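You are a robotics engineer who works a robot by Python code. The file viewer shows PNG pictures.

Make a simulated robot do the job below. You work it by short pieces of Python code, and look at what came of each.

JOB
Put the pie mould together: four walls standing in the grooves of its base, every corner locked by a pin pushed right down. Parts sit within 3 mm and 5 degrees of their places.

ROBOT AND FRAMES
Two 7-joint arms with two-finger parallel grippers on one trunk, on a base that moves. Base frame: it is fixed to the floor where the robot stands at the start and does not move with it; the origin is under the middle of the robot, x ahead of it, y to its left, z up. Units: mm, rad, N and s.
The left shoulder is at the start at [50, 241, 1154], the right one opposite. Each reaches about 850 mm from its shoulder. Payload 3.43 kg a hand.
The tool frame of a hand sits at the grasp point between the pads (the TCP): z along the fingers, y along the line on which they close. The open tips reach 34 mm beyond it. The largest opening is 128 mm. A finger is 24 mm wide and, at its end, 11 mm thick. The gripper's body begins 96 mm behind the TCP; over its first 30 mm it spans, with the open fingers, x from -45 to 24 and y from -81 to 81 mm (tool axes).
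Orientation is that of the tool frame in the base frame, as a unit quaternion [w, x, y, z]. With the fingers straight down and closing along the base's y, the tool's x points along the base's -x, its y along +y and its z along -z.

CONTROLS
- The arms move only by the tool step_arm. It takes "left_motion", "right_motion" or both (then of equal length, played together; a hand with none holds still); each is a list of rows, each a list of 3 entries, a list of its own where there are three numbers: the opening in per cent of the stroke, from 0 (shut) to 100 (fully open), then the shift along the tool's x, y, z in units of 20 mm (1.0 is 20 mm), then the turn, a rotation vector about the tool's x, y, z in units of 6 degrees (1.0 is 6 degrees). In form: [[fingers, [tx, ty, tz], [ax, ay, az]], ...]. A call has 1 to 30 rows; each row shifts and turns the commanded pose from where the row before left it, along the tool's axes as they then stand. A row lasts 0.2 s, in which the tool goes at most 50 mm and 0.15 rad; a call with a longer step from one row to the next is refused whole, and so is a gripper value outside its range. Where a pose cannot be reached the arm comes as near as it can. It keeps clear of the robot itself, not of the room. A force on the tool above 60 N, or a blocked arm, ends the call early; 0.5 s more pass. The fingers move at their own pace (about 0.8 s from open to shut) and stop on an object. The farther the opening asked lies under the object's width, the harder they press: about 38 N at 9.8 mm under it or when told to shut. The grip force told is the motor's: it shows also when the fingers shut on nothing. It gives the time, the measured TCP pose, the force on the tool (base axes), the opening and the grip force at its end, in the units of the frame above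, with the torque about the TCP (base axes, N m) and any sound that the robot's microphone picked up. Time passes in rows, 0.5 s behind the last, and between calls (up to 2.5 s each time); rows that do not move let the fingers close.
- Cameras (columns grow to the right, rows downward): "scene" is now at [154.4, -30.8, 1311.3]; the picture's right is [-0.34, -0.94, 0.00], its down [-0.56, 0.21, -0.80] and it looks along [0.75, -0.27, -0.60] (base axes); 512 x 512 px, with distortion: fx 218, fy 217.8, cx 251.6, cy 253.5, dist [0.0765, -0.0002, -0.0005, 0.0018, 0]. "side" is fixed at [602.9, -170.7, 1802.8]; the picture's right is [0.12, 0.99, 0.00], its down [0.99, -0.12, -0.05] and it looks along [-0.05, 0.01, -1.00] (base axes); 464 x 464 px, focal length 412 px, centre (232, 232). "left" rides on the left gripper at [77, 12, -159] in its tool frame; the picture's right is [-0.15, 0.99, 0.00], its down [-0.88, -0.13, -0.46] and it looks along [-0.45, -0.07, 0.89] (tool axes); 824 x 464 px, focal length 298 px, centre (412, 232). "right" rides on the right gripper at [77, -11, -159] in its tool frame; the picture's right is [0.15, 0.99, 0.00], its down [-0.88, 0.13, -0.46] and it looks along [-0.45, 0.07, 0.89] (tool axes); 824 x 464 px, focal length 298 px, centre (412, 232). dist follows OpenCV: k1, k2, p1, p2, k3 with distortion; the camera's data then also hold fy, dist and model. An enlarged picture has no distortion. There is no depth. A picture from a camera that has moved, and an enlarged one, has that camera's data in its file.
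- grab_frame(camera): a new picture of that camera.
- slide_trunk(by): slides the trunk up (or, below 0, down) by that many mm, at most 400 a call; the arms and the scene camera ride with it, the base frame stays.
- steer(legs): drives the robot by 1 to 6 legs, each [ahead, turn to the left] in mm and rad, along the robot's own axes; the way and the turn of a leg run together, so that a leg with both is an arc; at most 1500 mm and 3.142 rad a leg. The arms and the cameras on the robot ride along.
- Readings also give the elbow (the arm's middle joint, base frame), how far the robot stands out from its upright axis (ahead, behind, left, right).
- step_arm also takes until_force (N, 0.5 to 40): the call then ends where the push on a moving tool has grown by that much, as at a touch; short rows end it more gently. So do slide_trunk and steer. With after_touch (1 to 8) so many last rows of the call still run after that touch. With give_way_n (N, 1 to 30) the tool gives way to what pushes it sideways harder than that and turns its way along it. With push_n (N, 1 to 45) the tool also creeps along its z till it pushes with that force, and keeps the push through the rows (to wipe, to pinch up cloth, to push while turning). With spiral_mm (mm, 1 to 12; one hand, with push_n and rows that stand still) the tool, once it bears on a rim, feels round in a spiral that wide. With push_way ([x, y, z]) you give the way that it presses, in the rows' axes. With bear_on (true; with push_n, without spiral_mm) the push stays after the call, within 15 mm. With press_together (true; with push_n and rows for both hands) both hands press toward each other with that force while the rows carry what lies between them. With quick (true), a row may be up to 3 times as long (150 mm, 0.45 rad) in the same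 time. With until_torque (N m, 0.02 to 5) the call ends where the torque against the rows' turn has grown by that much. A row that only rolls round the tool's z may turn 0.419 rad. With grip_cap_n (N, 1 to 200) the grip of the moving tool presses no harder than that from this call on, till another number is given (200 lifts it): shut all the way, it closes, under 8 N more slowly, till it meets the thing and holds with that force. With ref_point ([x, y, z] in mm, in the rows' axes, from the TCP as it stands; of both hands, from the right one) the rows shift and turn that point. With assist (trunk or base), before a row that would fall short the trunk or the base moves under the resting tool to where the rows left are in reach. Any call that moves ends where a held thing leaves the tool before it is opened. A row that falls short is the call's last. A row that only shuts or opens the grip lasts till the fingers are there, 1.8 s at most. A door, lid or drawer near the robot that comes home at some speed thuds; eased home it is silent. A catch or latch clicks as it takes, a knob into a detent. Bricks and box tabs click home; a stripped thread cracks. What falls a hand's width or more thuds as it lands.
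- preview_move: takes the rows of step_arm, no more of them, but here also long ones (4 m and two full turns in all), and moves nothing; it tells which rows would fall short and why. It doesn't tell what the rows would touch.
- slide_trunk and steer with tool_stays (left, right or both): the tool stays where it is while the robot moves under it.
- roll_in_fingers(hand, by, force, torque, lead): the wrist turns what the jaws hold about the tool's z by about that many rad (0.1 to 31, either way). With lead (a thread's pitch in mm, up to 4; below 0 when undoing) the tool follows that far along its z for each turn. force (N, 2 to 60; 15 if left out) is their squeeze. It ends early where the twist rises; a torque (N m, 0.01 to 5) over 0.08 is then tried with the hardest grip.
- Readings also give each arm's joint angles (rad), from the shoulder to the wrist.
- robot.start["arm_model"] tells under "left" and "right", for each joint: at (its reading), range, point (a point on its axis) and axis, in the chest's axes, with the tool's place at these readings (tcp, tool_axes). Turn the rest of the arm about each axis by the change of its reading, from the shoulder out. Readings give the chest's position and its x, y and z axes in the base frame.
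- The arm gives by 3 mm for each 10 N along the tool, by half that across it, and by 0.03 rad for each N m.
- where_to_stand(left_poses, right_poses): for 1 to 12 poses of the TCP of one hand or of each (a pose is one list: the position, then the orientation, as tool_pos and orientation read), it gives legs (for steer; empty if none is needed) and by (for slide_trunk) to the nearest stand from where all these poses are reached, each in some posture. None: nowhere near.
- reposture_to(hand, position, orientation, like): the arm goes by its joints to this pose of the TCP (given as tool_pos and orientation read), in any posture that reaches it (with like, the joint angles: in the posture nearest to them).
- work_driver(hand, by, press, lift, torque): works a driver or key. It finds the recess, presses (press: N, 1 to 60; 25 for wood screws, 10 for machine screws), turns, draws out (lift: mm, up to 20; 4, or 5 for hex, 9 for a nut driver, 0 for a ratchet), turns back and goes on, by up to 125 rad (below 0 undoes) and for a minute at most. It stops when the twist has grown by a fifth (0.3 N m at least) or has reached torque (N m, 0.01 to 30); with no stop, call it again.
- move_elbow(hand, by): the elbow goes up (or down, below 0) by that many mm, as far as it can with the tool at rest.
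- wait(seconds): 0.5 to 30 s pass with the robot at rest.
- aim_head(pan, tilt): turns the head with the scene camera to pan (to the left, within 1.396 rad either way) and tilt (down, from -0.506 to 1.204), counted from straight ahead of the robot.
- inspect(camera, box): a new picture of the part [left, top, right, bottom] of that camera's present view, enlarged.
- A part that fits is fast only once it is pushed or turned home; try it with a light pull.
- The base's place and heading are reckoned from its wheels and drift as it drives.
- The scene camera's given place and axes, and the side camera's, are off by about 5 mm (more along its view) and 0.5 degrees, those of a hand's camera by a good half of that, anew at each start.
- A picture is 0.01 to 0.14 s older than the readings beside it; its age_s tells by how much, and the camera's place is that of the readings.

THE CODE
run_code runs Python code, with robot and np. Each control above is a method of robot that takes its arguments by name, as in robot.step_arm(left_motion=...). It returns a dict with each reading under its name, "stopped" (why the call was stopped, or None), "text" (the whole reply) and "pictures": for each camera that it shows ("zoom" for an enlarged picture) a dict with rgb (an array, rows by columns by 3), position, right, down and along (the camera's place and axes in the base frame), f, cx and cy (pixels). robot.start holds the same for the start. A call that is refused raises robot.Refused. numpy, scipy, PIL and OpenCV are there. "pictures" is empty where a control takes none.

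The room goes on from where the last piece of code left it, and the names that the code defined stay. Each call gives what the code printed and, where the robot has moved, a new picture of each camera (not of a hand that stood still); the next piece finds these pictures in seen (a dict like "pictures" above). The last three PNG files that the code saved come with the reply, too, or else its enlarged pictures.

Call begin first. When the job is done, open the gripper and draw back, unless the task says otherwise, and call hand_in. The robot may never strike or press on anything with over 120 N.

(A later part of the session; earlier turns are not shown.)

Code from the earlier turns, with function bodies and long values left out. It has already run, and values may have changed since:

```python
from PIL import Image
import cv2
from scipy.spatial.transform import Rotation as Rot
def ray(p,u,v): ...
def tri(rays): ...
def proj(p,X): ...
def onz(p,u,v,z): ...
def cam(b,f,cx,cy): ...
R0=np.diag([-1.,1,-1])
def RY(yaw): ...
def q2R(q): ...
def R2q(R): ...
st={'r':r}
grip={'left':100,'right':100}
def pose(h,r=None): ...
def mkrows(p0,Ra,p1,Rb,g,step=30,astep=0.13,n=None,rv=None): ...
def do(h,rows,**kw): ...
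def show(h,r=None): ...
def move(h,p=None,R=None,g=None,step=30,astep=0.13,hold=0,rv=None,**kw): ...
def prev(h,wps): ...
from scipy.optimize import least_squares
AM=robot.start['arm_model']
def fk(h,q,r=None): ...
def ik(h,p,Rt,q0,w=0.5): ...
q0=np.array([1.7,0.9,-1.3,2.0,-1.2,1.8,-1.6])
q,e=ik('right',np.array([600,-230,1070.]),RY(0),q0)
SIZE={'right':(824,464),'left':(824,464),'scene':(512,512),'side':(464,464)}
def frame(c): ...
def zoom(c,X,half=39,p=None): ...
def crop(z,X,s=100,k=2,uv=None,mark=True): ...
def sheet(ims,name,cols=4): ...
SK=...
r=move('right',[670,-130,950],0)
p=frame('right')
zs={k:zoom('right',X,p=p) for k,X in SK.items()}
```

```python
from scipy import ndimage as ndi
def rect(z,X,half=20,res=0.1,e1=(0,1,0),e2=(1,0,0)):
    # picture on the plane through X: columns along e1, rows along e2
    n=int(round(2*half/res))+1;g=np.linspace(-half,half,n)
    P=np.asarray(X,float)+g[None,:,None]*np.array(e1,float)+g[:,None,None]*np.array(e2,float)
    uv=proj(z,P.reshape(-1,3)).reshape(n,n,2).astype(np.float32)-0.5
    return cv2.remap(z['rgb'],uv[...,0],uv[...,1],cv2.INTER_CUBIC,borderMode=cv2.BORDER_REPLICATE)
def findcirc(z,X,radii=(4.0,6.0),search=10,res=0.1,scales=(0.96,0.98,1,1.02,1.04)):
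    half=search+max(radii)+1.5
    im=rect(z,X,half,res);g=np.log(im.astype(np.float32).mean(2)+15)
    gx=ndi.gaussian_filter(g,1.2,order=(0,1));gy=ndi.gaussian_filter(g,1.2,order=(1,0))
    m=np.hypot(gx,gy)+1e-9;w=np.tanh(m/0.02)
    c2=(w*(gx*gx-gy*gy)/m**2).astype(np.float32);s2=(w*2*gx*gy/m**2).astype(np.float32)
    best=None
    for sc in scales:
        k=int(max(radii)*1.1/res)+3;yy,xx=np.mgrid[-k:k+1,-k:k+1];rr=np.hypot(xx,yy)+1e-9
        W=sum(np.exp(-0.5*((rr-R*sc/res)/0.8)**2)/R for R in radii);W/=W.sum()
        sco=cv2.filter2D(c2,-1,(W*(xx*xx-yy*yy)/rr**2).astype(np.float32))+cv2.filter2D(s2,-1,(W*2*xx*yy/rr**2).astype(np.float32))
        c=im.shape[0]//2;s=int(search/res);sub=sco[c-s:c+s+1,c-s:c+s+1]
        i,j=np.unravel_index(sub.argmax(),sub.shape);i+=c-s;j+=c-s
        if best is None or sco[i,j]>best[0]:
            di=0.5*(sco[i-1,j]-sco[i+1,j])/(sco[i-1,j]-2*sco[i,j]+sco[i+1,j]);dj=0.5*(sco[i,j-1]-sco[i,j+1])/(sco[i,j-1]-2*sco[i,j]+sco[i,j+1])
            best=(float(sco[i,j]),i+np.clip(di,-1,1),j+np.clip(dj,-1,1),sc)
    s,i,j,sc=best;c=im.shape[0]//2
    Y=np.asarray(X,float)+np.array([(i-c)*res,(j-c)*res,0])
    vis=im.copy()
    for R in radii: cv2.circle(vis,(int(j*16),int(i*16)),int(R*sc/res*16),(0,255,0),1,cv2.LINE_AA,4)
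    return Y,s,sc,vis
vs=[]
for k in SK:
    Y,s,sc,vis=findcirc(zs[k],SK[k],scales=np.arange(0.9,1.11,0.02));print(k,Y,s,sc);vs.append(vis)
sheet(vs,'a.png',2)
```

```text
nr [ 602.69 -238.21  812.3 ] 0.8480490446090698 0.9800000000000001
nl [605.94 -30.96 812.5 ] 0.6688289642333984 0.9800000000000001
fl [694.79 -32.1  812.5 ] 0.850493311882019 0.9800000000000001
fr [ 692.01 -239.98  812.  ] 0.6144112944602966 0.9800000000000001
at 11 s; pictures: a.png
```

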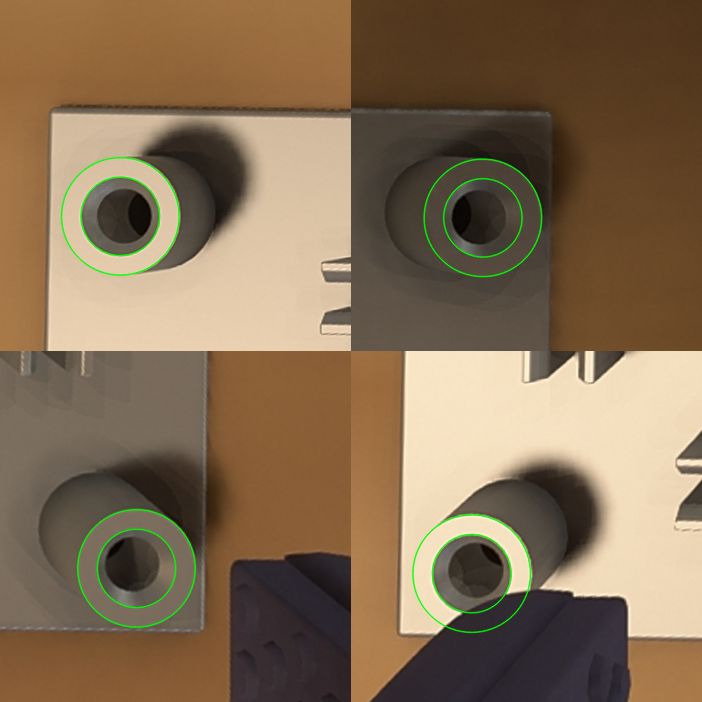

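```python
FE={'nr':[602.7,-238.2,812.3],'nl':[605.9,-31,812.3],'fl':[694.8,-32.1,812.3],'fr':[692,-240,812.3],
'L1l':[686.8,-319,834],'L1r':[684,-527,834],'L2l':[756,-320,834],'L2r':[753.5,-528,834],
'S1l':[615,-317.7,865.5],'S1r':[614,-407,865.5],'S2l':[613.5,-436,865.5],'S2r':[612.5,-525,865.5]}
FE={k:np.array(v,float) for k,v in FE.items()}
VIEWS=[]
def collect(h='right',keys=None,minscore=0.5,search=7):
    p=frame(h);obs={};vs=[]
    for k in keys or FE:
        X=FE[k]
        if (X-p['position'])@p['along']<50: continue
        u,v=proj(p,X)
        if not(12<u<812 and 12<v<290): continue
        z=zoom(h,X,p=p);Y,s,sc,vis=findcirc(z,X,radii=(3.92,5.88),search=search,scales=(0.98,1,1.02))
        if s>minscore:
            uv=proj(z,Y);obs[k]=((uv[0]-z['cx'])/z['f'],(uv[1]-z['cy'])/z['f'],s,Y)
    V={'h':h,'r':{a:b for a,b in st['r'].items() if a!='pictures'},'cam':{a:b for a,b in p.items() if a!='rgb'},'obs':obs}
    VIEWS.append(V);print('  ',{k:(round(o[2],2),)+tuple(np.round(o[3][:2],1).tolist()) for k,o in obs.items()})
    return V
import time;t0=time.time()
collect()
for p,y in [([660,-230,960],0),([720,-400,960],0),([680,-420,960],-45),([680,-470,950],-90),([660,-330,950],-90),([650,-180,950],-90)]:
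    move('right',p,y,hold=2);show('right');collect()
print(time.time()-t0)
```

```text
{'nr': (0.85, 602.7, -238.2), 'nl': (0.72, 605.9, -30.9), 'fl': (0.83, 694.9, -32.0), 'fr': (0.62, 691.9, -239.9), 'L1l': (0.63, 686.3, -320.3), 'L2l': (0.52, 756.6, -322.0), 'S1l': (0.56, 613.6, -318.8)}
right t 12.5 p [ 661.3 -230.8  962.2] yaw/ty/tx [ 0.57 -0.   -0.11] F [1.2, -0.5, -0.3] T [-0.04, 0.05, 0.03] w 127.9 gf 0.0
   {'nr': (0.75, 601.4, -239.6), 'nl': (0.66, 604.5, -33.4), 'fl': (0.84, 693.1, -34.4), 'fr': (0.9, 690.5, -241.0), 'L1l': (0.65, 685.0, -320.6), 'L1r': (0.51, 682.5, -531.5), 'L2l': (0.74, 755.1, -321.9), 'L2r': (0.52, 753.0, -533.0), 'S1l': (0.53, 612.4, -319.0), 'S1r': (0.54, 611.4, -409.2), 'S2l': (0.51, 611.0, -439.4)}
right t 14.2 p [ 718.7 -403.9  957.2] yaw/ty/tx [-0.57 -0.34 -0.  ] F [-1.5, 0.0, 0.4] T [-0.05, 0.02, 0.0] w 127.9 gf 0.1
   {'nr': (0.8, 601.8, -242.6), 'fl': (0.61, 693.1, -38.8), 'fr': (0.85, 690.2, -243.6), 'L1r': (0.52, 681.5, -529.8), 'L2l': (0.55, 754.0, -322.4), 'L2r': (0.61, 751.4, -531.2)}
right t 16.0 p [ 680.7 -417.8  961.3] yaw/ty/tx [-44.77   0.06   0.15] F [0.6, -0.1, 0.7] T [0.0, 0.04, 0.01] w 127.9 gf 0.0
   {'fr': (0.93, 688.0, -242.9), 'L1r': (0.56, 679.8, -530.1), 'L2l': (0.57, 751.8, -322.2), 'L2r': (0.62, 749.5, -530.7), 'S2r': (0.51, 607.9, -528.9)}
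right t 17.8 p [ 678.9 -470.7  951.2] yaw/ty/tx [-90.     0.16  -0.16] F [-0.3, -0.1, 0.4] T [-0.03, -0.03, 0.0] w 127.9 gf 0.2
   {'L1r': (0.52, 679.2, -528.6), 'L2r': (0.58, 748.2, -529.3)}
right t 19.4 p [ 662.  -330.6  950.8] yaw/ty/tx [-90.    -0.41  -0.08] F [0.2, -0.1, 0.4] T [0.01, -0.01, 0.0] w 127.9 gf 0.0
   {'nr': (0.7, 599.9, -239.1), 'fr': (0.89, 688.4, -240.3), 'L1l': (0.65, 682.6, -319.3), 'L2l': (0.69, 751.8, -320.3), 'S1r': (0.55, 610.0, -407.6), 'S2l': (0.52, 609.5, -437.5)}
right t 21.1 p [ 648.9 -178.9  948.8] yaw/ty/tx [-90.08   0.16   0.  ] F [0.3, -1.2, -0.1] T [0.02, 0.01, 0.01] w 127.9 gf 0.1
   {'nr': (0.9, 599.5, -238.3), 'fr': (0.85, 688.7, -239.5)}
71.82217216491699
at 21 s; pictures: scene, right, side, 086_zoom.png, 089_zoom.png, 090_zoom.png
```

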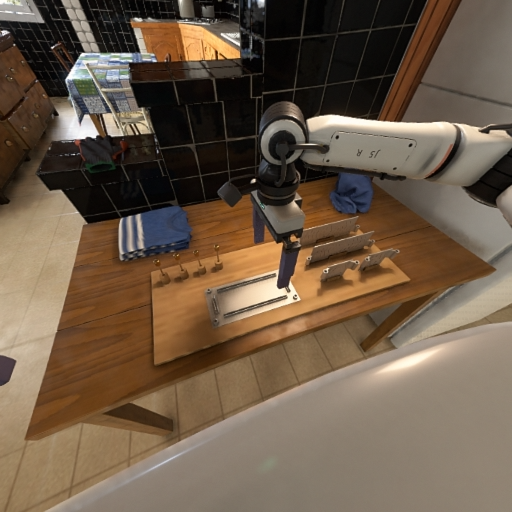

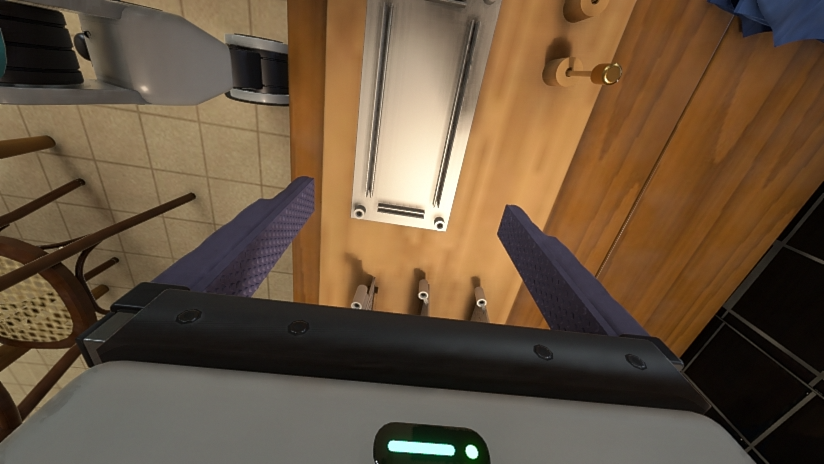

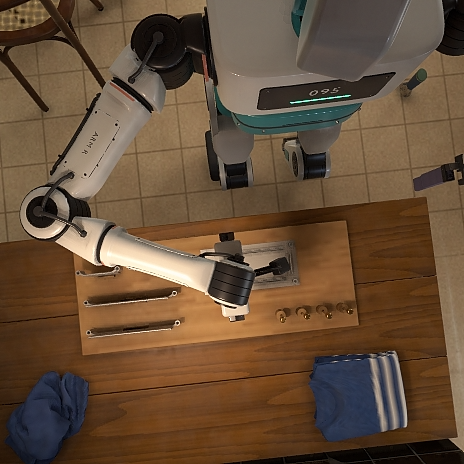

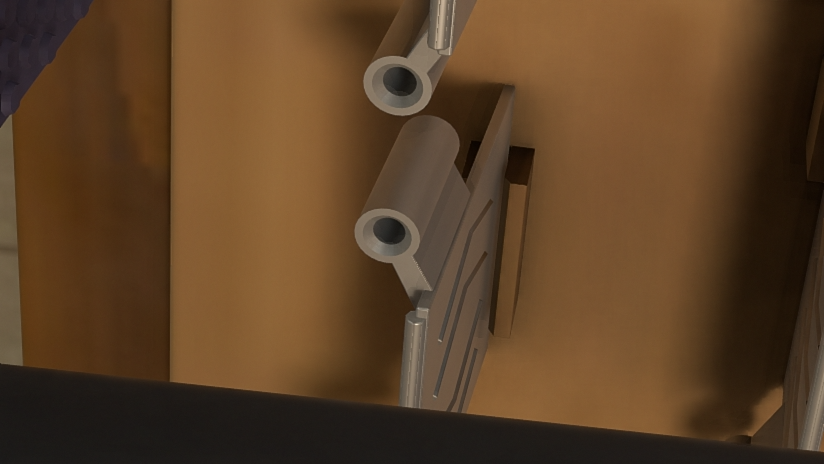

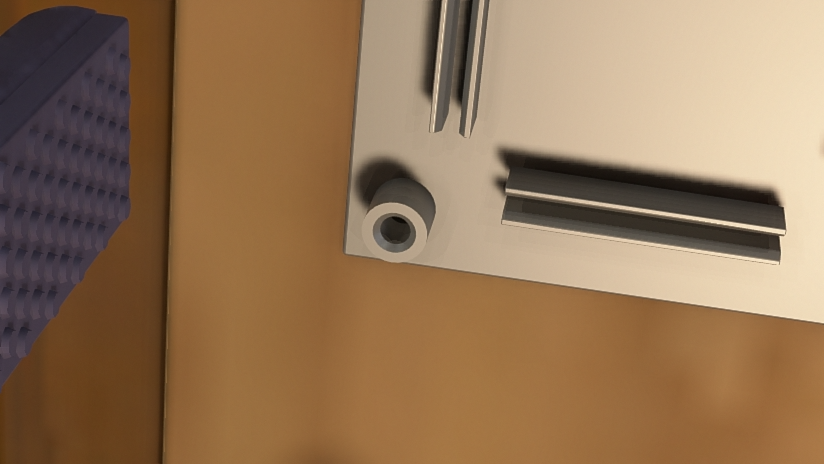

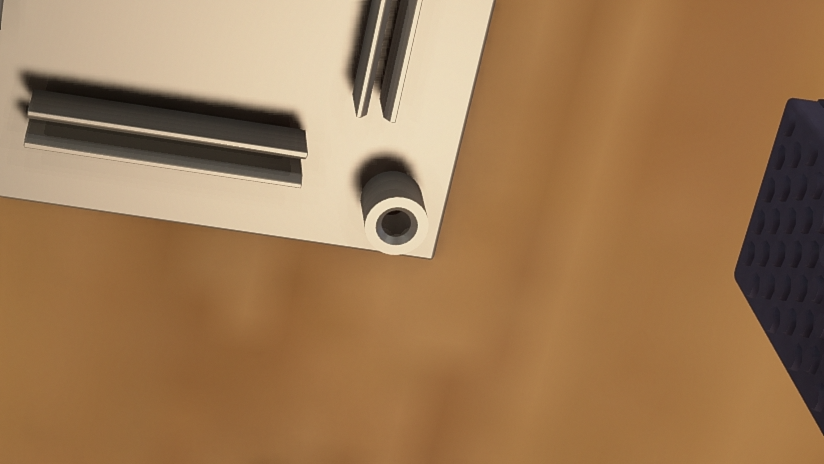

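```python
print(st['r']['text'])
p=frame('right');z=zoom('right',FE['L1l'],p=p)
for ri in (4.0,4.2,4.4,4.6,4.8):
    print(ri,[round(findcirc(z,FE['L1l'],radii=(ri,ro),search=7,scales=(1,))[1],2) for ro in (5.7,5.8,5.9,6.0,6.1)])
for V in VIEWS:
    rr=V['r'];c=V['cam'];p,R=pose('right',rr)
    Rc=np.c_[c['right'],c['down'],c['along']]
    print(R.T@(c['position']-p),Rot.from_matrix(R.T@Rc).as_rotvec()*57.3,rr['chest position'],rr['robot x, y, heading'], fk('right',rr['right_joint angles'],rr)[0]-p)
```

```text
time_s: 21.1
left_tool_pos: [521.8, 259.7, 1061.4]
left_orientation: [-0.001, 0.0, 1.0, -0.001]
left_contact_force: [0.7, 0.0, -0.9]
left_mean force: [0.24, 0.09, -0.2]
left_torque: [0.02, -0.02, 0.01]
left_grip_width: 128.1
left_gripper_force: 0.0
left_joint angles: [1.801, 1.171, -1.26, 2.313, -1.134, 1.883, -1.916]
left_elbow: [407.0, 521.0, 1198.3]
right_tool_pos: [648.9, -178.9, 948.8]
right_orientation: [-0.001, 0.708, 0.707, -0.001]
right_contact_force: [0.3, -1.2, -0.1]
right_mean force: [-0.35, 0.34, -0.01]
right_torque: [0.02, 0.01, 0.01]
right_grip_width: 127.9
right_gripper_force: 0.1
right_joint angles: [1.517, 0.777, -1.426, 1.932, -1.567, 1.686, -0.417]
right_elbow: [510.9, -444.3, 1150.5]
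right joints allow a turn about the tool's z of: [3.316, -2.443]
trunk travel left (down, up): [-329.0, 72.0]
robot x, y, heading: [225.8, 1.8, -0.005]
stands out: [505.0, 280.0, 583.0, 507.0]
chest position: [225.9, -0.2, 1160.0]
chest axes: [[1.0, 0.0009, 0.0], [-0.0009, 1.0, 0.0002], [0.0, -0.0002, 1.0]]
head pan, tilt: [-0.349, 0.852]
4.0 [0.84, 0.81, 0.75, 0.7, 0.65]
4.2 [0.88, 0.85, 0.78, 0.72, 0.68]
4.4 [0.71, 0.68, 0.65, 0.58, 0.54]
4.6 [0.55, 0.55, 0.52, 0.51, 0.5]
4.8 [0.51, 0.49, 0.5, 0.52, 0.53]
[  77.52  -10.15 -159.39] [-22.43 -19.46  79.97] [226.0, 1.4, 1152.0] [225.8, 1.8, -0.003] [-0.02 -0.12 -0.81]
[  78.71  -11.03 -158.28] [-22.33 -19.32  80.06] [224.9, 0.8, 1161.2] [225.8, 1.8, -0.003] [-1.28 -0.96 -0.86]
[  77.96   -8.98 -159.37] [-22.32 -19.19  79.82] [224.8, 0.6, 1154.4] [225.8, 1.8, -0.003] [-0.16  0.21  1.01]
[  77.82  -10.41 -160.11] [-22.19 -19.31  79.97] [225.7, 1.0, 1157.6] [225.8, 1.8, -0.003] [0.69 0.01 0.78]
[  78.15  -11.45 -158.49] [-22.32 -19.22  79.91] [225.6, 1.0, 1157.6] [225.8, 1.8, -0.003] [ 0.8  -0.12 -0.15]
[  78.28  -11.48 -158.5 ] [-22.27 -19.23  79.87] [224.3, 1.0, 1159.0] [225.8, 1.8, -0.003] [-1.5   0.72  0.34]
[  77.78  -11.36 -159.17] [-22.39 -19.33  79.88] [225.9, -0.2, 1160.0] [225.8, 1.8, -0.005] [ 0.72 -1.15 -0.51]
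at 21 s; pictures: 093_zoom.png
```

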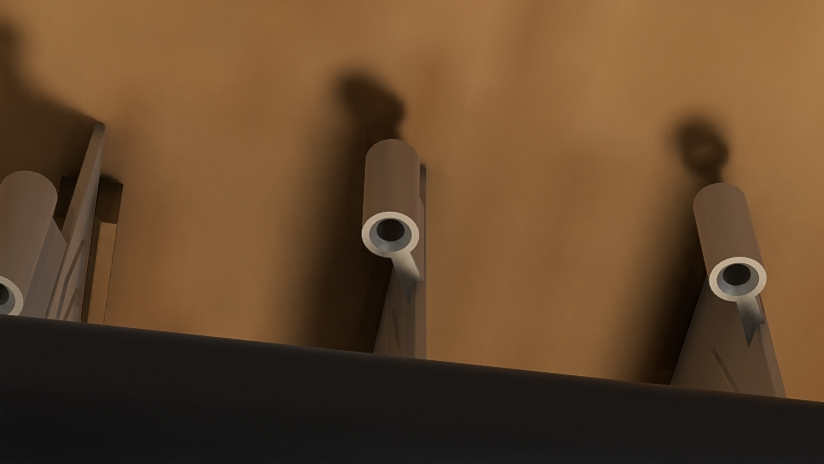

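```python
RAD=lambda k:(3.92,5.88) if k in('nr','nl','fl','fr') else (4.15,5.72)
def collect(h='right',keys=None,minscore=0.6,search=7):
    p=frame(h);obs={};vs=[]
    for k in keys or FE:
        X=FE[k]
        if (X-p['position'])@p['along']<50: continue
        u,v=proj(p,X)
        if not(12<u<812 and 12<v<300): continue
        z=zoom(h,X,p=p);Y,s,sc,vis=findcirc(z,X,radii=RAD(k),search=search,scales=(0.98,1,1.02))
        if s>minscore:
            uv=proj(z,Y);obs[k]=((uv[0]-z['cx'])/z['f'],(uv[1]-z['cy'])/z['f'],s,Y)
    V={'h':h,'r':{a:b for a,b in st['r'].items() if a!='pictures'},'cam':{a:b for a,b in p.items() if a!='rgb'},'obs':obs}
    VIEWS.append(V);print('  ',{k:(round(o[2],2),)+tuple(np.round(o[3][:2],1).tolist()) for k,o in obs.items()})
    return V
def tilt(yaw,tx=0,ty=0):
    return RY(yaw)@Rot.from_euler('xy',[tx,ty],degrees=True).as_matrix()
for k in FE: FE[k]=FE[k]+np.array([-2,-1.5,0])
for p,y in [([650,-230,1020],-90),([620,-200,980],-135),([610,-150,960],-180),([600,-330,1000],-180),([640,-430,970],-180),([640,-330,980],-225),([650,-300,1000],-265),([650,-100,990],-265)]:
    move('right',p,y,hold=2);show('right');collect()
Image.new('RGB',(8,8)).save('a.png')
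```

```text
right t 22.1 p [ 652.6 -230.2 1020. ] yaw/ty/tx [-90.     0.24   0.24] F [0.0, -0.1, -0.9] T [0.0, -0.02, 0.0] w 127.9 gf 0.1
   {'nr': (0.88, 599.7, -238.9), 'fr': (0.76, 688.7, -240.0), 'L1l': (0.88, 682.9, -319.9), 'L2l': (0.95, 752.4, -320.6), 'S1l': (0.91, 611.0, -319.0), 'S1r': (0.81, 609.6, -409.2)}
right t 24.0 p [ 618.2 -200.3  980.3] yaw/ty/tx [-135.18    0.02   -0.26] F [0.5, -0.3, 0.1] T [0.0, 0.03, 0.0] w 127.9 gf 0.0
   {'nr': (0.89, 600.5, -234.3), 'nl': (0.77, 603.0, -27.3), 'fr': (0.8, 689.0, -235.2), 'L2l': (0.93, 752.2, -315.1), 'S1l': (0.8, 611.9, -314.0)}
right t 26.3 p [ 608.1 -150.9  961.6] yaw/ty/tx [-179.54   -0.11    0.12] F [0.5, 0.1, 0.1] T [-0.02, 0.0, -0.03] w 127.9 gf 0.1
   {'nr': (0.93, 600.8, -235.3), 'nl': (0.85, 603.5, -27.4), 'fl': (0.81, 692.7, -28.9), 'fr': (0.83, 689.8, -236.3), 'L1l': (0.85, 683.8, -316.0), 'L2l': (0.92, 753.0, -316.7), 'S1l': (0.75, 612.0, -315.5), 'S1r': (0.69, 610.9, -404.5), 'S2l': (0.66, 610.6, -434.1), 'S2r': (0.67, 609.5, -522.7)}
right t 28.3 p [ 600.9 -329.9  998.6] yaw/ty/tx [180.    -0.11  -0.  ] F [-1.1, 0.7, -0.8] T [-0.03, 0.03, 0.01] w 127.9 gf 0.0
   {'nr': (0.91, 599.7, -235.3), 'nl': (0.67, 602.7, -26.0), 'fl': (0.66, 692.3, -27.7), 'fr': (0.95, 689.0, -236.8), 'L1l': (0.85, 682.9, -316.1), 'L1r': (0.78, 679.7, -524.1), 'L2r': (0.85, 748.9, -524.9), 'S1l': (0.83, 610.8, -315.2), 'S1r': (0.81, 609.5, -404.6), 'S2l': (0.81, 609.2, -434.4), 'S2r': (0.78, 607.9, -523.4)}
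right t 29.7 p [ 640.9 -430.1  969.4] yaw/ty/tx [180.    -0.11  -0.11] F [-0.5, -0.2, -0.5] T [0.01, -0.04, 0.03] w 127.9 gf 0.1
   {'nr': (0.83, 600.2, -237.9), 'nl': (0.7, 602.9, -28.0), 'fr': (0.84, 689.6, -239.4), 'L2r': (0.89, 749.8, -527.8), 'S1r': (0.69, 610.0, -407.0), 'S2l': (0.73, 609.7, -436.9)}
right t 31.7 p [ 640.3 -329.8  980.4] yaw/ty/tx [134.97   0.04  -0.11] F [-0.4, -0.1, -0.2] T [0.02, -0.01, -0.01] w 127.9 gf 0.1
   {'nr': (0.84, 602.6, -235.0), 'fr': (0.92, 691.9, -236.2), 'L1l': (0.84, 685.5, -315.6), 'L2l': (0.92, 755.2, -316.6), 'S1l': (0.72, 613.3, -314.8), 'S1r': (0.74, 612.2, -404.2), 'S2l': (0.72, 611.9, -433.9), 'S2r': (0.72, 610.9, -522.6)}
right t 33.4 p [ 648.6 -298.9 1001.2] yaw/ty/tx [94.62 -0.01 -0.16] F [0.2, -0.7, 0.9] T [0.01, 0.0, -0.01] w 127.9 gf 0.1
   {'nr': (0.89, 604.7, -238.0), 'fr': (0.87, 693.7, -239.1), 'L1l': (0.83, 687.3, -318.2), 'L2l': (0.91, 756.9, -319.1), 'S1l': (0.86, 615.2, -317.3), 'S1r': (0.84, 614.0, -406.4)}
right t 35.4 p [ 648.3 -101.2  989.1] yaw/ty/tx [94.94  0.09  0.24] F [-0.4, -0.5, -0.1] T [0.06, -0.02, -0.04] w 127.9 gf 0.0
   {'nr': (0.94, 606.2, -234.9), 'nl': (0.83, 609.3, -26.8), 'fl': (0.79, 698.7, -27.9)}
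at 35 s; pictures: scene, right, side, a.png
```

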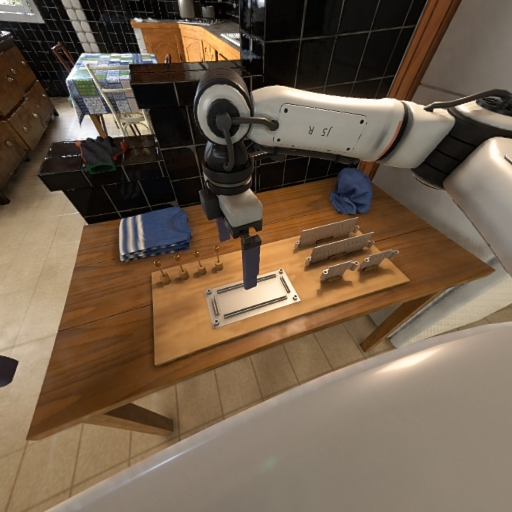

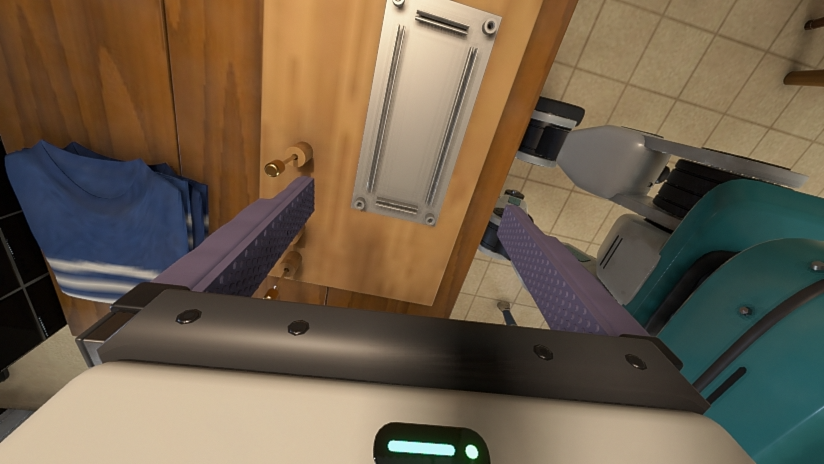

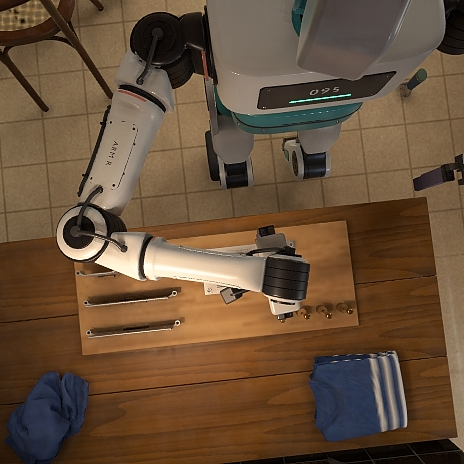

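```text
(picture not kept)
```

```python
def camR(c):
    M=np.c_[c['right'],c['down'],c['along']];U,_,Vt=np.linalg.svd(M);return U@Vt
def BA(views,sp=0.6,sr=0.0015,free_f=False,verbose=True):
    keys=sorted({k for V in views for k in V['obs']});nv=len(views)
    def unpack(x): return x[:3],x[3:6],x[6],dict(zip(keys,x[7:7+3*len(keys)].reshape(-1,3))),x[7+3*len(keys):].reshape(nv,6)
    Rs=[camR(V['cam']) for V in views]
    def f(x,det=False):
        dt,dr,df,P,pv=unpack(x);res=[];dR=Rot.from_rotvec(dr).as_matrix();D=[]
        for V,Rc,e in zip(views,Rs,pv):
            R=Rot.from_rotvec(e[3:]).as_matrix()@Rc;o=V['cam']['position']+e[:3]+R@dt;R=R@dR
            for k,ob in V['obs'].items():
                d=R.T@(P[k]-o);rr=(d[:2]/d[2]*(1+df)-np.array(ob[:2]))*d[2];res+=list(rr/0.08);D.append((k,rr))
        if det:return D
        return np.r_[res,(pv[:,:3]/sp).ravel(),(pv[:,3:]/sr).ravel(),dt/3,dr/0.006,df/(0.01 if free_f else 1e-6)]
    x0=np.r_[np.zeros(7),np.concatenate([FE[k] for k in keys]),np.zeros(6*nv)]
    s=least_squares(f,x0,loss='soft_l1',f_scale=2,x_scale='jac')
    dt,dr,df,P,pv=unpack(s.x)
    cov=np.linalg.inv(s.jac.T@s.jac);sd=np.sqrt(np.diag(cov))
    if verbose:
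        print('dt',dt,sd[:3],'dr',np.degrees(dr),np.degrees(sd[3:6]),'df',df,sd[6],'cost',s.cost)
        D=f(s.x,True);print('rms',np.sqrt(np.mean([d[1]**2 for d in D])),'max',max(np.abs(d[1]).max() for d in D))
        for k in keys:print(k,P[k])
        print(np.c_[pv[:,:3],np.degrees(pv[:,3:])])
    return dt,dr,df,P,pv
res=BA(VIEWS)
res2=BA(VIEWS,free_f=True,verbose=True)
```

```text
dt [0.25 0.24 0.38] [0.23 1.38 2.68] dr [0.23 0.25 0.46] [0.03 0.05 0.09] df 2.025428486771592e-09 1.000000095137157e-06 cost 46.65686923677156
rms 0.039768819741128315 max 0.17046311957539326
L1l [ 684.65 -319.05  831.47]
L1r [ 680.48 -528.79  831.72]
L2l [ 754.67 -320.48  831.59]
L2r [ 750.38 -530.1   831.85]
S1l [ 612.11 -317.56  863.25]
S1r [ 610.41 -407.48  863.48]
S2l [ 609.87 -437.44  863.53]
S2r [ 608.18 -527.14  863.81]
fl [695.54 -29.04 807.83]
fr [ 691.31 -239.09  807.94]
nl [605.5  -27.28 807.87]
nr [ 601.31 -237.29  807.9 ]
[[ 0.28 -0.17 -0.34 -0.03  0.04  0.06]
 [ 0.97 -0.32 -0.17  0.05  0.02  0.02]
 [ 0.46 -0.39 -0.08 -0.01 -0.01 -0.01]
 [ 0.15  0.05 -0.22 -0.09 -0.08 -0.04]
 [-0.31  0.19  1.14 -0.02 -0.01 -0.03]
 [-0.26  0.51  0.92 -0.08 -0.   -0.05]
 [ 0.26  0.41 -0.59  0.07 -0.01  0.05]
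 [-0.33  0.34  0.41  0.05 -0.01 -0.02]
 [-0.26 -0.53  1.24 -0.08 -0.01 -0.1 ]
 [ 0.13  0.46 -0.29  0.12 -0.14 -0.04]
 [ 0.46 -0.66 -0.45  0.06  0.01  0.04]
 [-0.14  0.77 -0.27  0.07  0.03  0.01]
 [-0.05 -1.01 -0.31 -0.04  0.03  0.  ]
 [-0.45  0.28  0.59  0.01  0.03  0.01]
 [-0.85 -0.1  -0.97 -0.03  0.09  0.07]]
dt [0.24 0.   0.23] [0.23 1.39 2.67] dr [0.22 0.26 0.47] [0.03 0.05 0.09] df 0.0014701451886873014 0.0008486757674225522 cost 45.16230963611534
rms 0.037875736732850065 max 0.16382587743273655
L1l [ 684.65 -319.04  831.15]
L1r [ 680.49 -528.81  831.31]
L2l [ 754.67 -320.48  831.25]
L2r [ 750.43 -530.15  831.38]
S1l [ 612.1  -317.56  862.94]
S1r [ 610.41 -407.49  863.14]
S2l [ 609.86 -437.45  863.19]
S2r [ 608.16 -527.17  863.44]
fl [695.53 -29.14 807.6 ]
fr [ 691.3  -239.09  807.64]
nl [605.52 -27.37 807.64]
nr [ 601.31 -237.29  807.6 ]
[[ 0.33 -0.21 -0.41 -0.03  0.04  0.06]
 [ 1.02 -0.32 -0.19  0.05  0.03  0.02]
 [ 0.45 -0.41 -0.07 -0.01 -0.01 -0.  ]
 [ 0.19  0.03 -0.21 -0.08 -0.07 -0.04]
 [-0.31  0.21  1.18 -0.02 -0.01 -0.03]
 [-0.28  0.52  0.9  -0.08 -0.   -0.05]
 [ 0.26  0.42 -0.56  0.07 -0.01  0.05]
 [-0.35  0.37  0.51  0.05 -0.   -0.02]
 [-0.29 -0.45  1.19 -0.1  -0.01 -0.09]
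 [ 0.14  0.43 -0.35  0.12 -0.13 -0.04]
 [ 0.51 -0.65 -0.43  0.06  0.01  0.04]
 [-0.12  0.76 -0.23  0.08  0.03  0.01]
 [-0.12 -1.05 -0.31 -0.03  0.02 -0.  ]
 [-0.48  0.33  0.6   0.    0.03  0.01]
 [-0.88 -0.13 -1.02 -0.03  0.08  0.07]]
at 35 s; pictures: none, as the robot has not moved
```

```python
dt,dr,df,P,pv=res
HE={'right':(dt.copy(),Rot.from_rotvec(dr).as_matrix()),'left':(np.zeros(3),np.eye(3))}
for k in P:FE[k]=P[k].copy()
MO=np.mean([FE[k] for k in('nr','nl','fl','fr')],0)
vv=(FE['nl']-FE['nr']+FE['fl']-FE['fr']);MYAW=np.degrees(np.arctan2(-vv[0],vv[1]));MR=Rot.from_euler('z',MYAW,degrees=True).as_matrix()
def M2W(x):return MO+np.asarray(x,float)@MR.T
def W2M(x):return (np.asarray(x,float)-MO)@MR
print(MO,MYAW,{k:W2M(FE[k]) for k in FE})
# nominal camera mount in the tool
Ts=[];Rs_=[]
for V in VIEWS:
    p,R=pose('right',V['r']);Ts.append(R.T@(V['cam']['position']-p));Rs_.append(R.T@camR(V['cam']))
MOUNT={'right':(np.mean(Ts,0),Rot.from_matrix(Rs_).mean().as_matrix())};print(MOUNT)
def setpose(c,o,R):
    c=dict(c);c.update(position=o,right=R[:,0],down=R[:,1],along=R[:,2]);return c
def mountc(h):
    t,R=MOUNT[h];return t+R@HE[h][0],R@HE[h][1]
def cframe(h):
    p=frame(h);R=camR(p);o=p['position']+R@HE[h][0];R=R@HE[h][1]
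    if h in MOUNT:
        tp,tR=pose(h);t,Rm=mountc(h)
        R2=tR@Rm;R=Rot.from_matrix([R,R2]).mean().as_matrix();o=(o+tp+tR@t)/2
    return setpose(p,o,R)
def czoom(h,X,p,half=39):
    z=zoom(h,X,half,p);return setpose(z,p['position'],camR(p))
def toolof(h,c):
    t,Rm=mountc(h);R=camR(c)@Rm.T;return c['position']-R@t,R
def loc(h,keys,minscore=0.55,search=4,verbose=True,vmax=310):
    p=cframe(h);obs={}
    for k in keys:
        X=FE[k]
        if (X-p['position'])@p['along']<50: continue
        u,v=proj(p,X)
        if not(8<u<816 and 8<v<vmax): continue
        z=czoom(h,X,p);Y,s,sc,vis=findcirc(z,X,radii=RAD(k),search=search,scales=(1,))
        if s>minscore: obs[k]=(Y,s)
    o0,Rc=p['position'],camR(p);tp=toolof(h,p)[0]
    def ps(x):
        dR=Rot.from_rotvec(x[3:]).as_matrix();return tp+x[:3]+dR@(o0-tp),dR@Rc
    def f(x):
        o,R=ps(x);rs=[]
        for k,(Y,s) in obs.items():
            a=Rc.T@(Y-o0);d=R.T@(FE[k]-o);rs+=list((d[:2]/d[2]-a[:2]/a[2])*d[2]/0.06)
        return np.r_[rs,x[:3]/0.45,x[3:]/0.0012]
    s=least_squares(f,np.zeros(6),x_scale=[1,1,1,.003,.003,.003])
    if verbose:print(' loc',{k:round(v[1],2) for k,v in obs.items()},'d',s.x[:3],np.degrees(s.x[3:]),'res',np.round(s.fun[:-6]*0.06,2))
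    return setpose(p,*ps(s.x))
SOCK=['nr','nl','fl','fr']
def grid(im,half,res,stepmm=5,k=1):
    im=im.copy();n=im.shape[0]
    for t in np.arange(-int(half//stepmm)*stepmm,half+.01,stepmm):
        i=int(round((t+half)/res));col=(255,0,0) if t==0 else (0,255,255)
        cv2.line(im,(i,0),(i,10),col,1);cv2.line(im,(0,i),(10,i),col,1)
        for t2 in np.arange(-int(half//stepmm)*stepmm,half+.01,stepmm):
            j=int(round((t2+half)/res));cv2.circle(im,(i,j),1,(255,0,0) if (t==0 or t2==0) else (0,255,255),-1)
    return im
c=loc('right',SOCK)
ims=[]
for X in ([-35,85,-2],[35,85,-2]):
    z=czoom('right',M2W(X),c);ims.append(grid(rect(z,M2W(X),25,0.06,MR[:,1],MR[:,0]),25,0.06))
sheet(ims,'a.png',2)
```

```text
[ 648.42 -133.18  807.88] -1.1482544961671945 {'nr': array([ -45.01, -105.04,    0.01]), 'nl': array([-45.03, 105.02,  -0.01]), 'fl': array([ 45.03, 105.06,  -0.06]), 'fr': array([  45.01, -105.04,    0.06]), 'L1l': array([  39.95, -185.11,   23.59]), 'L1r': array([  39.99, -394.89,   23.84]), 'L2l': array([ 109.99, -185.14,   23.7 ]), 'L2r': array([ 109.89, -394.8 ,   23.96]), 'S1l': array([ -32.61, -185.07,   55.37]), 'S1r': array([ -32.5 , -275.02,   55.6 ]), 'S2l': array([ -32.44, -304.98,   55.64]), 'S2r': array([ -32.33, -394.7 ,   55.93])}
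{'right': (array([  77.57,  -11.58, -159.03]), array([[ 0.15, -0.88, -0.45],
       [ 0.99,  0.13,  0.07],
       [ 0.  , -0.46,  0.89]]))}
 loc {'nr': 0.88, 'nl': 0.72, 'fl': 0.72} d [-0.6   0.56 -0.73] [0.05 0.05 0.03] res [-0.02  0.02  0.    0.    0.02 -0.01]
at 35 s; pictures: a.png
```

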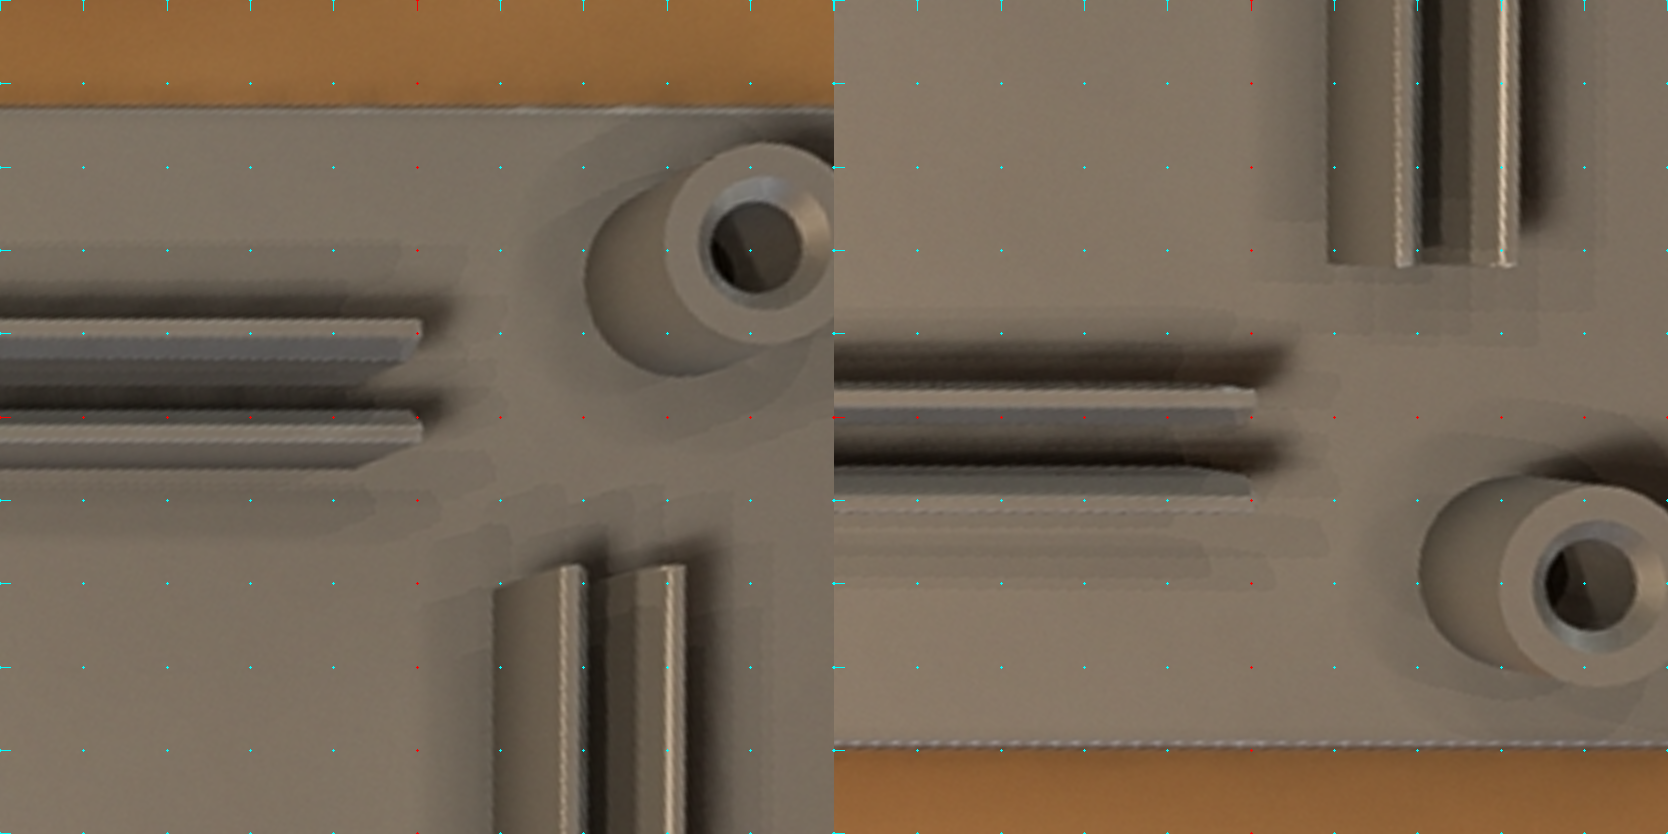

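```python
def est(h):
    return toolof(h,cframe(h))
def movefrom(h,cur,p=None,R=None,g=None,step=30,astep=0.13,hold=0,rv=None,n=None,**kw):
    p0,Ra=cur
    if p is None:p=p0
    if R is None:R=Ra
    if np.isscalar(R):R=RY(R)
    if g is not None: grip[h]=g
    rows=mkrows(p0,Ra,p,R,grip[h],step,astep,n=n,rv=rv)+[[grip[h],[0,0,0],[0,0,0]]]*hold
    return do(h,rows,**kw)
def rep(h,cur,tag=''):
    p,R=cur;e=Rot.from_matrix(MR.T@R@R0.T).as_rotvec()
    yaw=np.degrees(np.arctan2(*(MR.T@(-R[:,0]))[[1,0]]));zz=MR.T@R[:,2]
    r=st['r'];print(tag,'M',W2M(p),'yaw %.2f'%yaw,'z-axis lean(u,v) deg',np.degrees(zz[:2]),'F',r.get(h+'_mean force',r[h+'_contact_force']),'T',r[h+'_torque'],'w',r[h+'_grip_width'],r[h+'_gripper_force'])
move('right',M2W([48,-290,170]),-90+MYAW,g=25);show('right')
move('right',M2W([48,-290,110]),-90+MYAW,hold=2)
c=loc('right',list(FE));rep('right',toolof('right',c))
z=czoom('right',M2W([48,-200,50]),c,60);Image.fromarray(z['rgb']).save('a.png')
z=czoom('right',M2W([48,-285,70]),c,60);Image.fromarray(z['rgb']).save('b.png')
```

```text
right t 40.6 p [ 694.6 -424.6  979.1] yaw/ty/tx [-90.65  -0.24   0.24] F [-0.3, 0.3, 0.3] T [0.04, 0.0, 0.01] w 31.4 gf 0.1
 loc {'L1l': 0.81, 'L1r': 0.72, 'L2l': 0.91, 'S2r': 0.67} d [-0.75 -0.04 -0.14] [0.02 0.06 0.06] res [-0.01 -0.01 -0.03 -0.01 -0.    0.01  0.03  0.02]
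 M [  46.89 -290.02  109.3 ] yaw -90.05 z-axis lean(u,v) deg [-0.43 -0.19] F [0.33, 0.06, -1.16] T [0.0, 0.01, 0.0] w 31.4 0.0
at 42 s; pictures: scene, right, side, a.png, b.png
```

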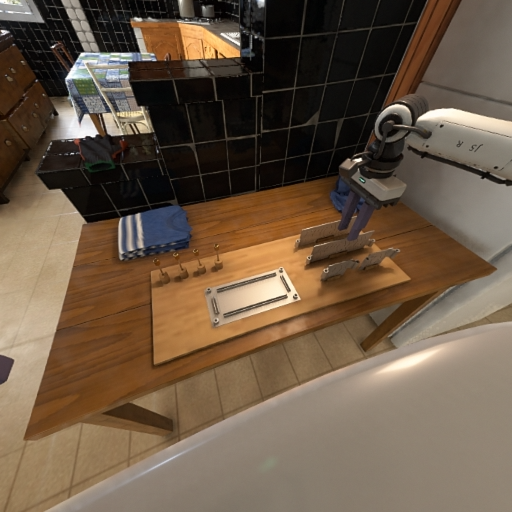

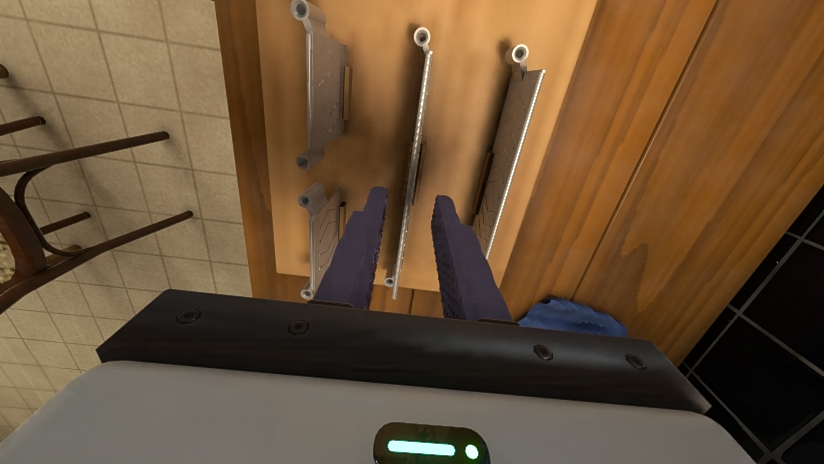

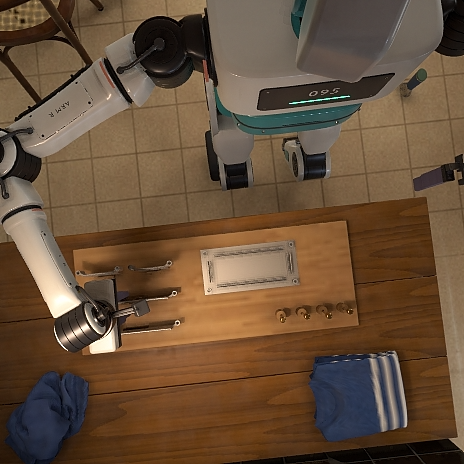

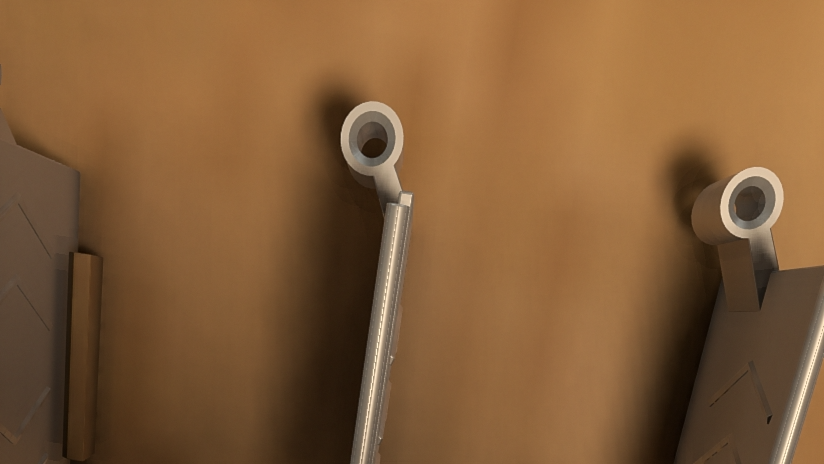

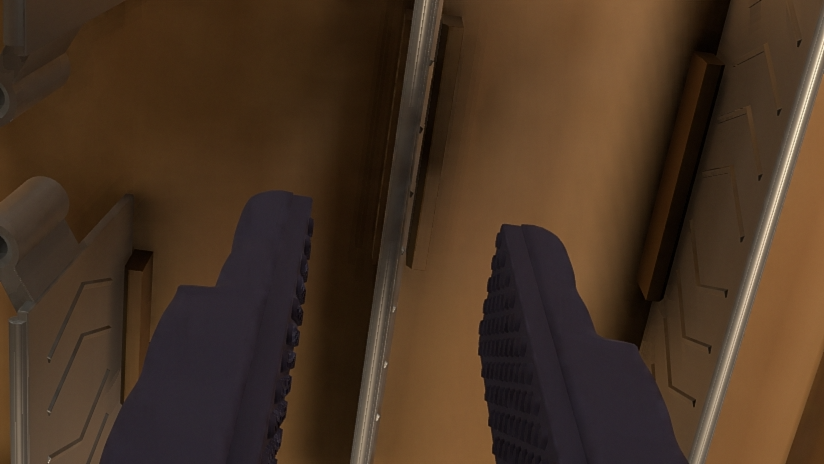

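```python
def draw(z,segs,col=(0,255,0),im=None,k=1):
    if im is None: im=cv2.resize(z['rgb'],None,fx=k,fy=k,interpolation=cv2.INTER_CUBIC)
    for s in segs:
        uv=proj(z,np.array(s))*k-0.5
        cv2.polylines(im,[np.round(uv*16).astype(np.int32)],False,col,1,cv2.LINE_AA,4)
    return im
def circ(X,R,e1=(1,0,0),e2=(0,1,0)):
    t=np.linspace(0,2*np.pi,40);return np.asarray(X)+R*np.cos(t)[:,None]*np.array(e1)+R*np.sin(t)[:,None]*np.array(e2)
tp,tR=toolof('right',c)
T=lambda x:tp+np.array(x,float)@tR.T
w=31.4/2
z=czoom('right',T([0,0,34]),c,39)
im=draw(z,[T([[12,s*w,0],[12,s*w,34],[-12,s*w,34]]) for s in(1,-1)],k=2)
Image.fromarray(im).save('a.png')
z=czoom('right',M2W([48,-196,60]),c,39)
im=draw(z,[M2W([[47,-260,60],[47,-196,60],[49,-196,60],[49,-260,60]])],k=2)
Image.fromarray(im).save('b.png')
z=czoom('right',M2W([118,-196,30]),c,45)
im=draw(z,[M2W([[117,-260,60],[117,-196,60],[117,-196,-12],[117,-260,-12]]),circ(FE['L2l']-[0,0,22],5.72)],k=2)
Image.fromarray(im).save('c.png')
```

```text
at 42 s; pictures: a.png, b.png, c.png
```

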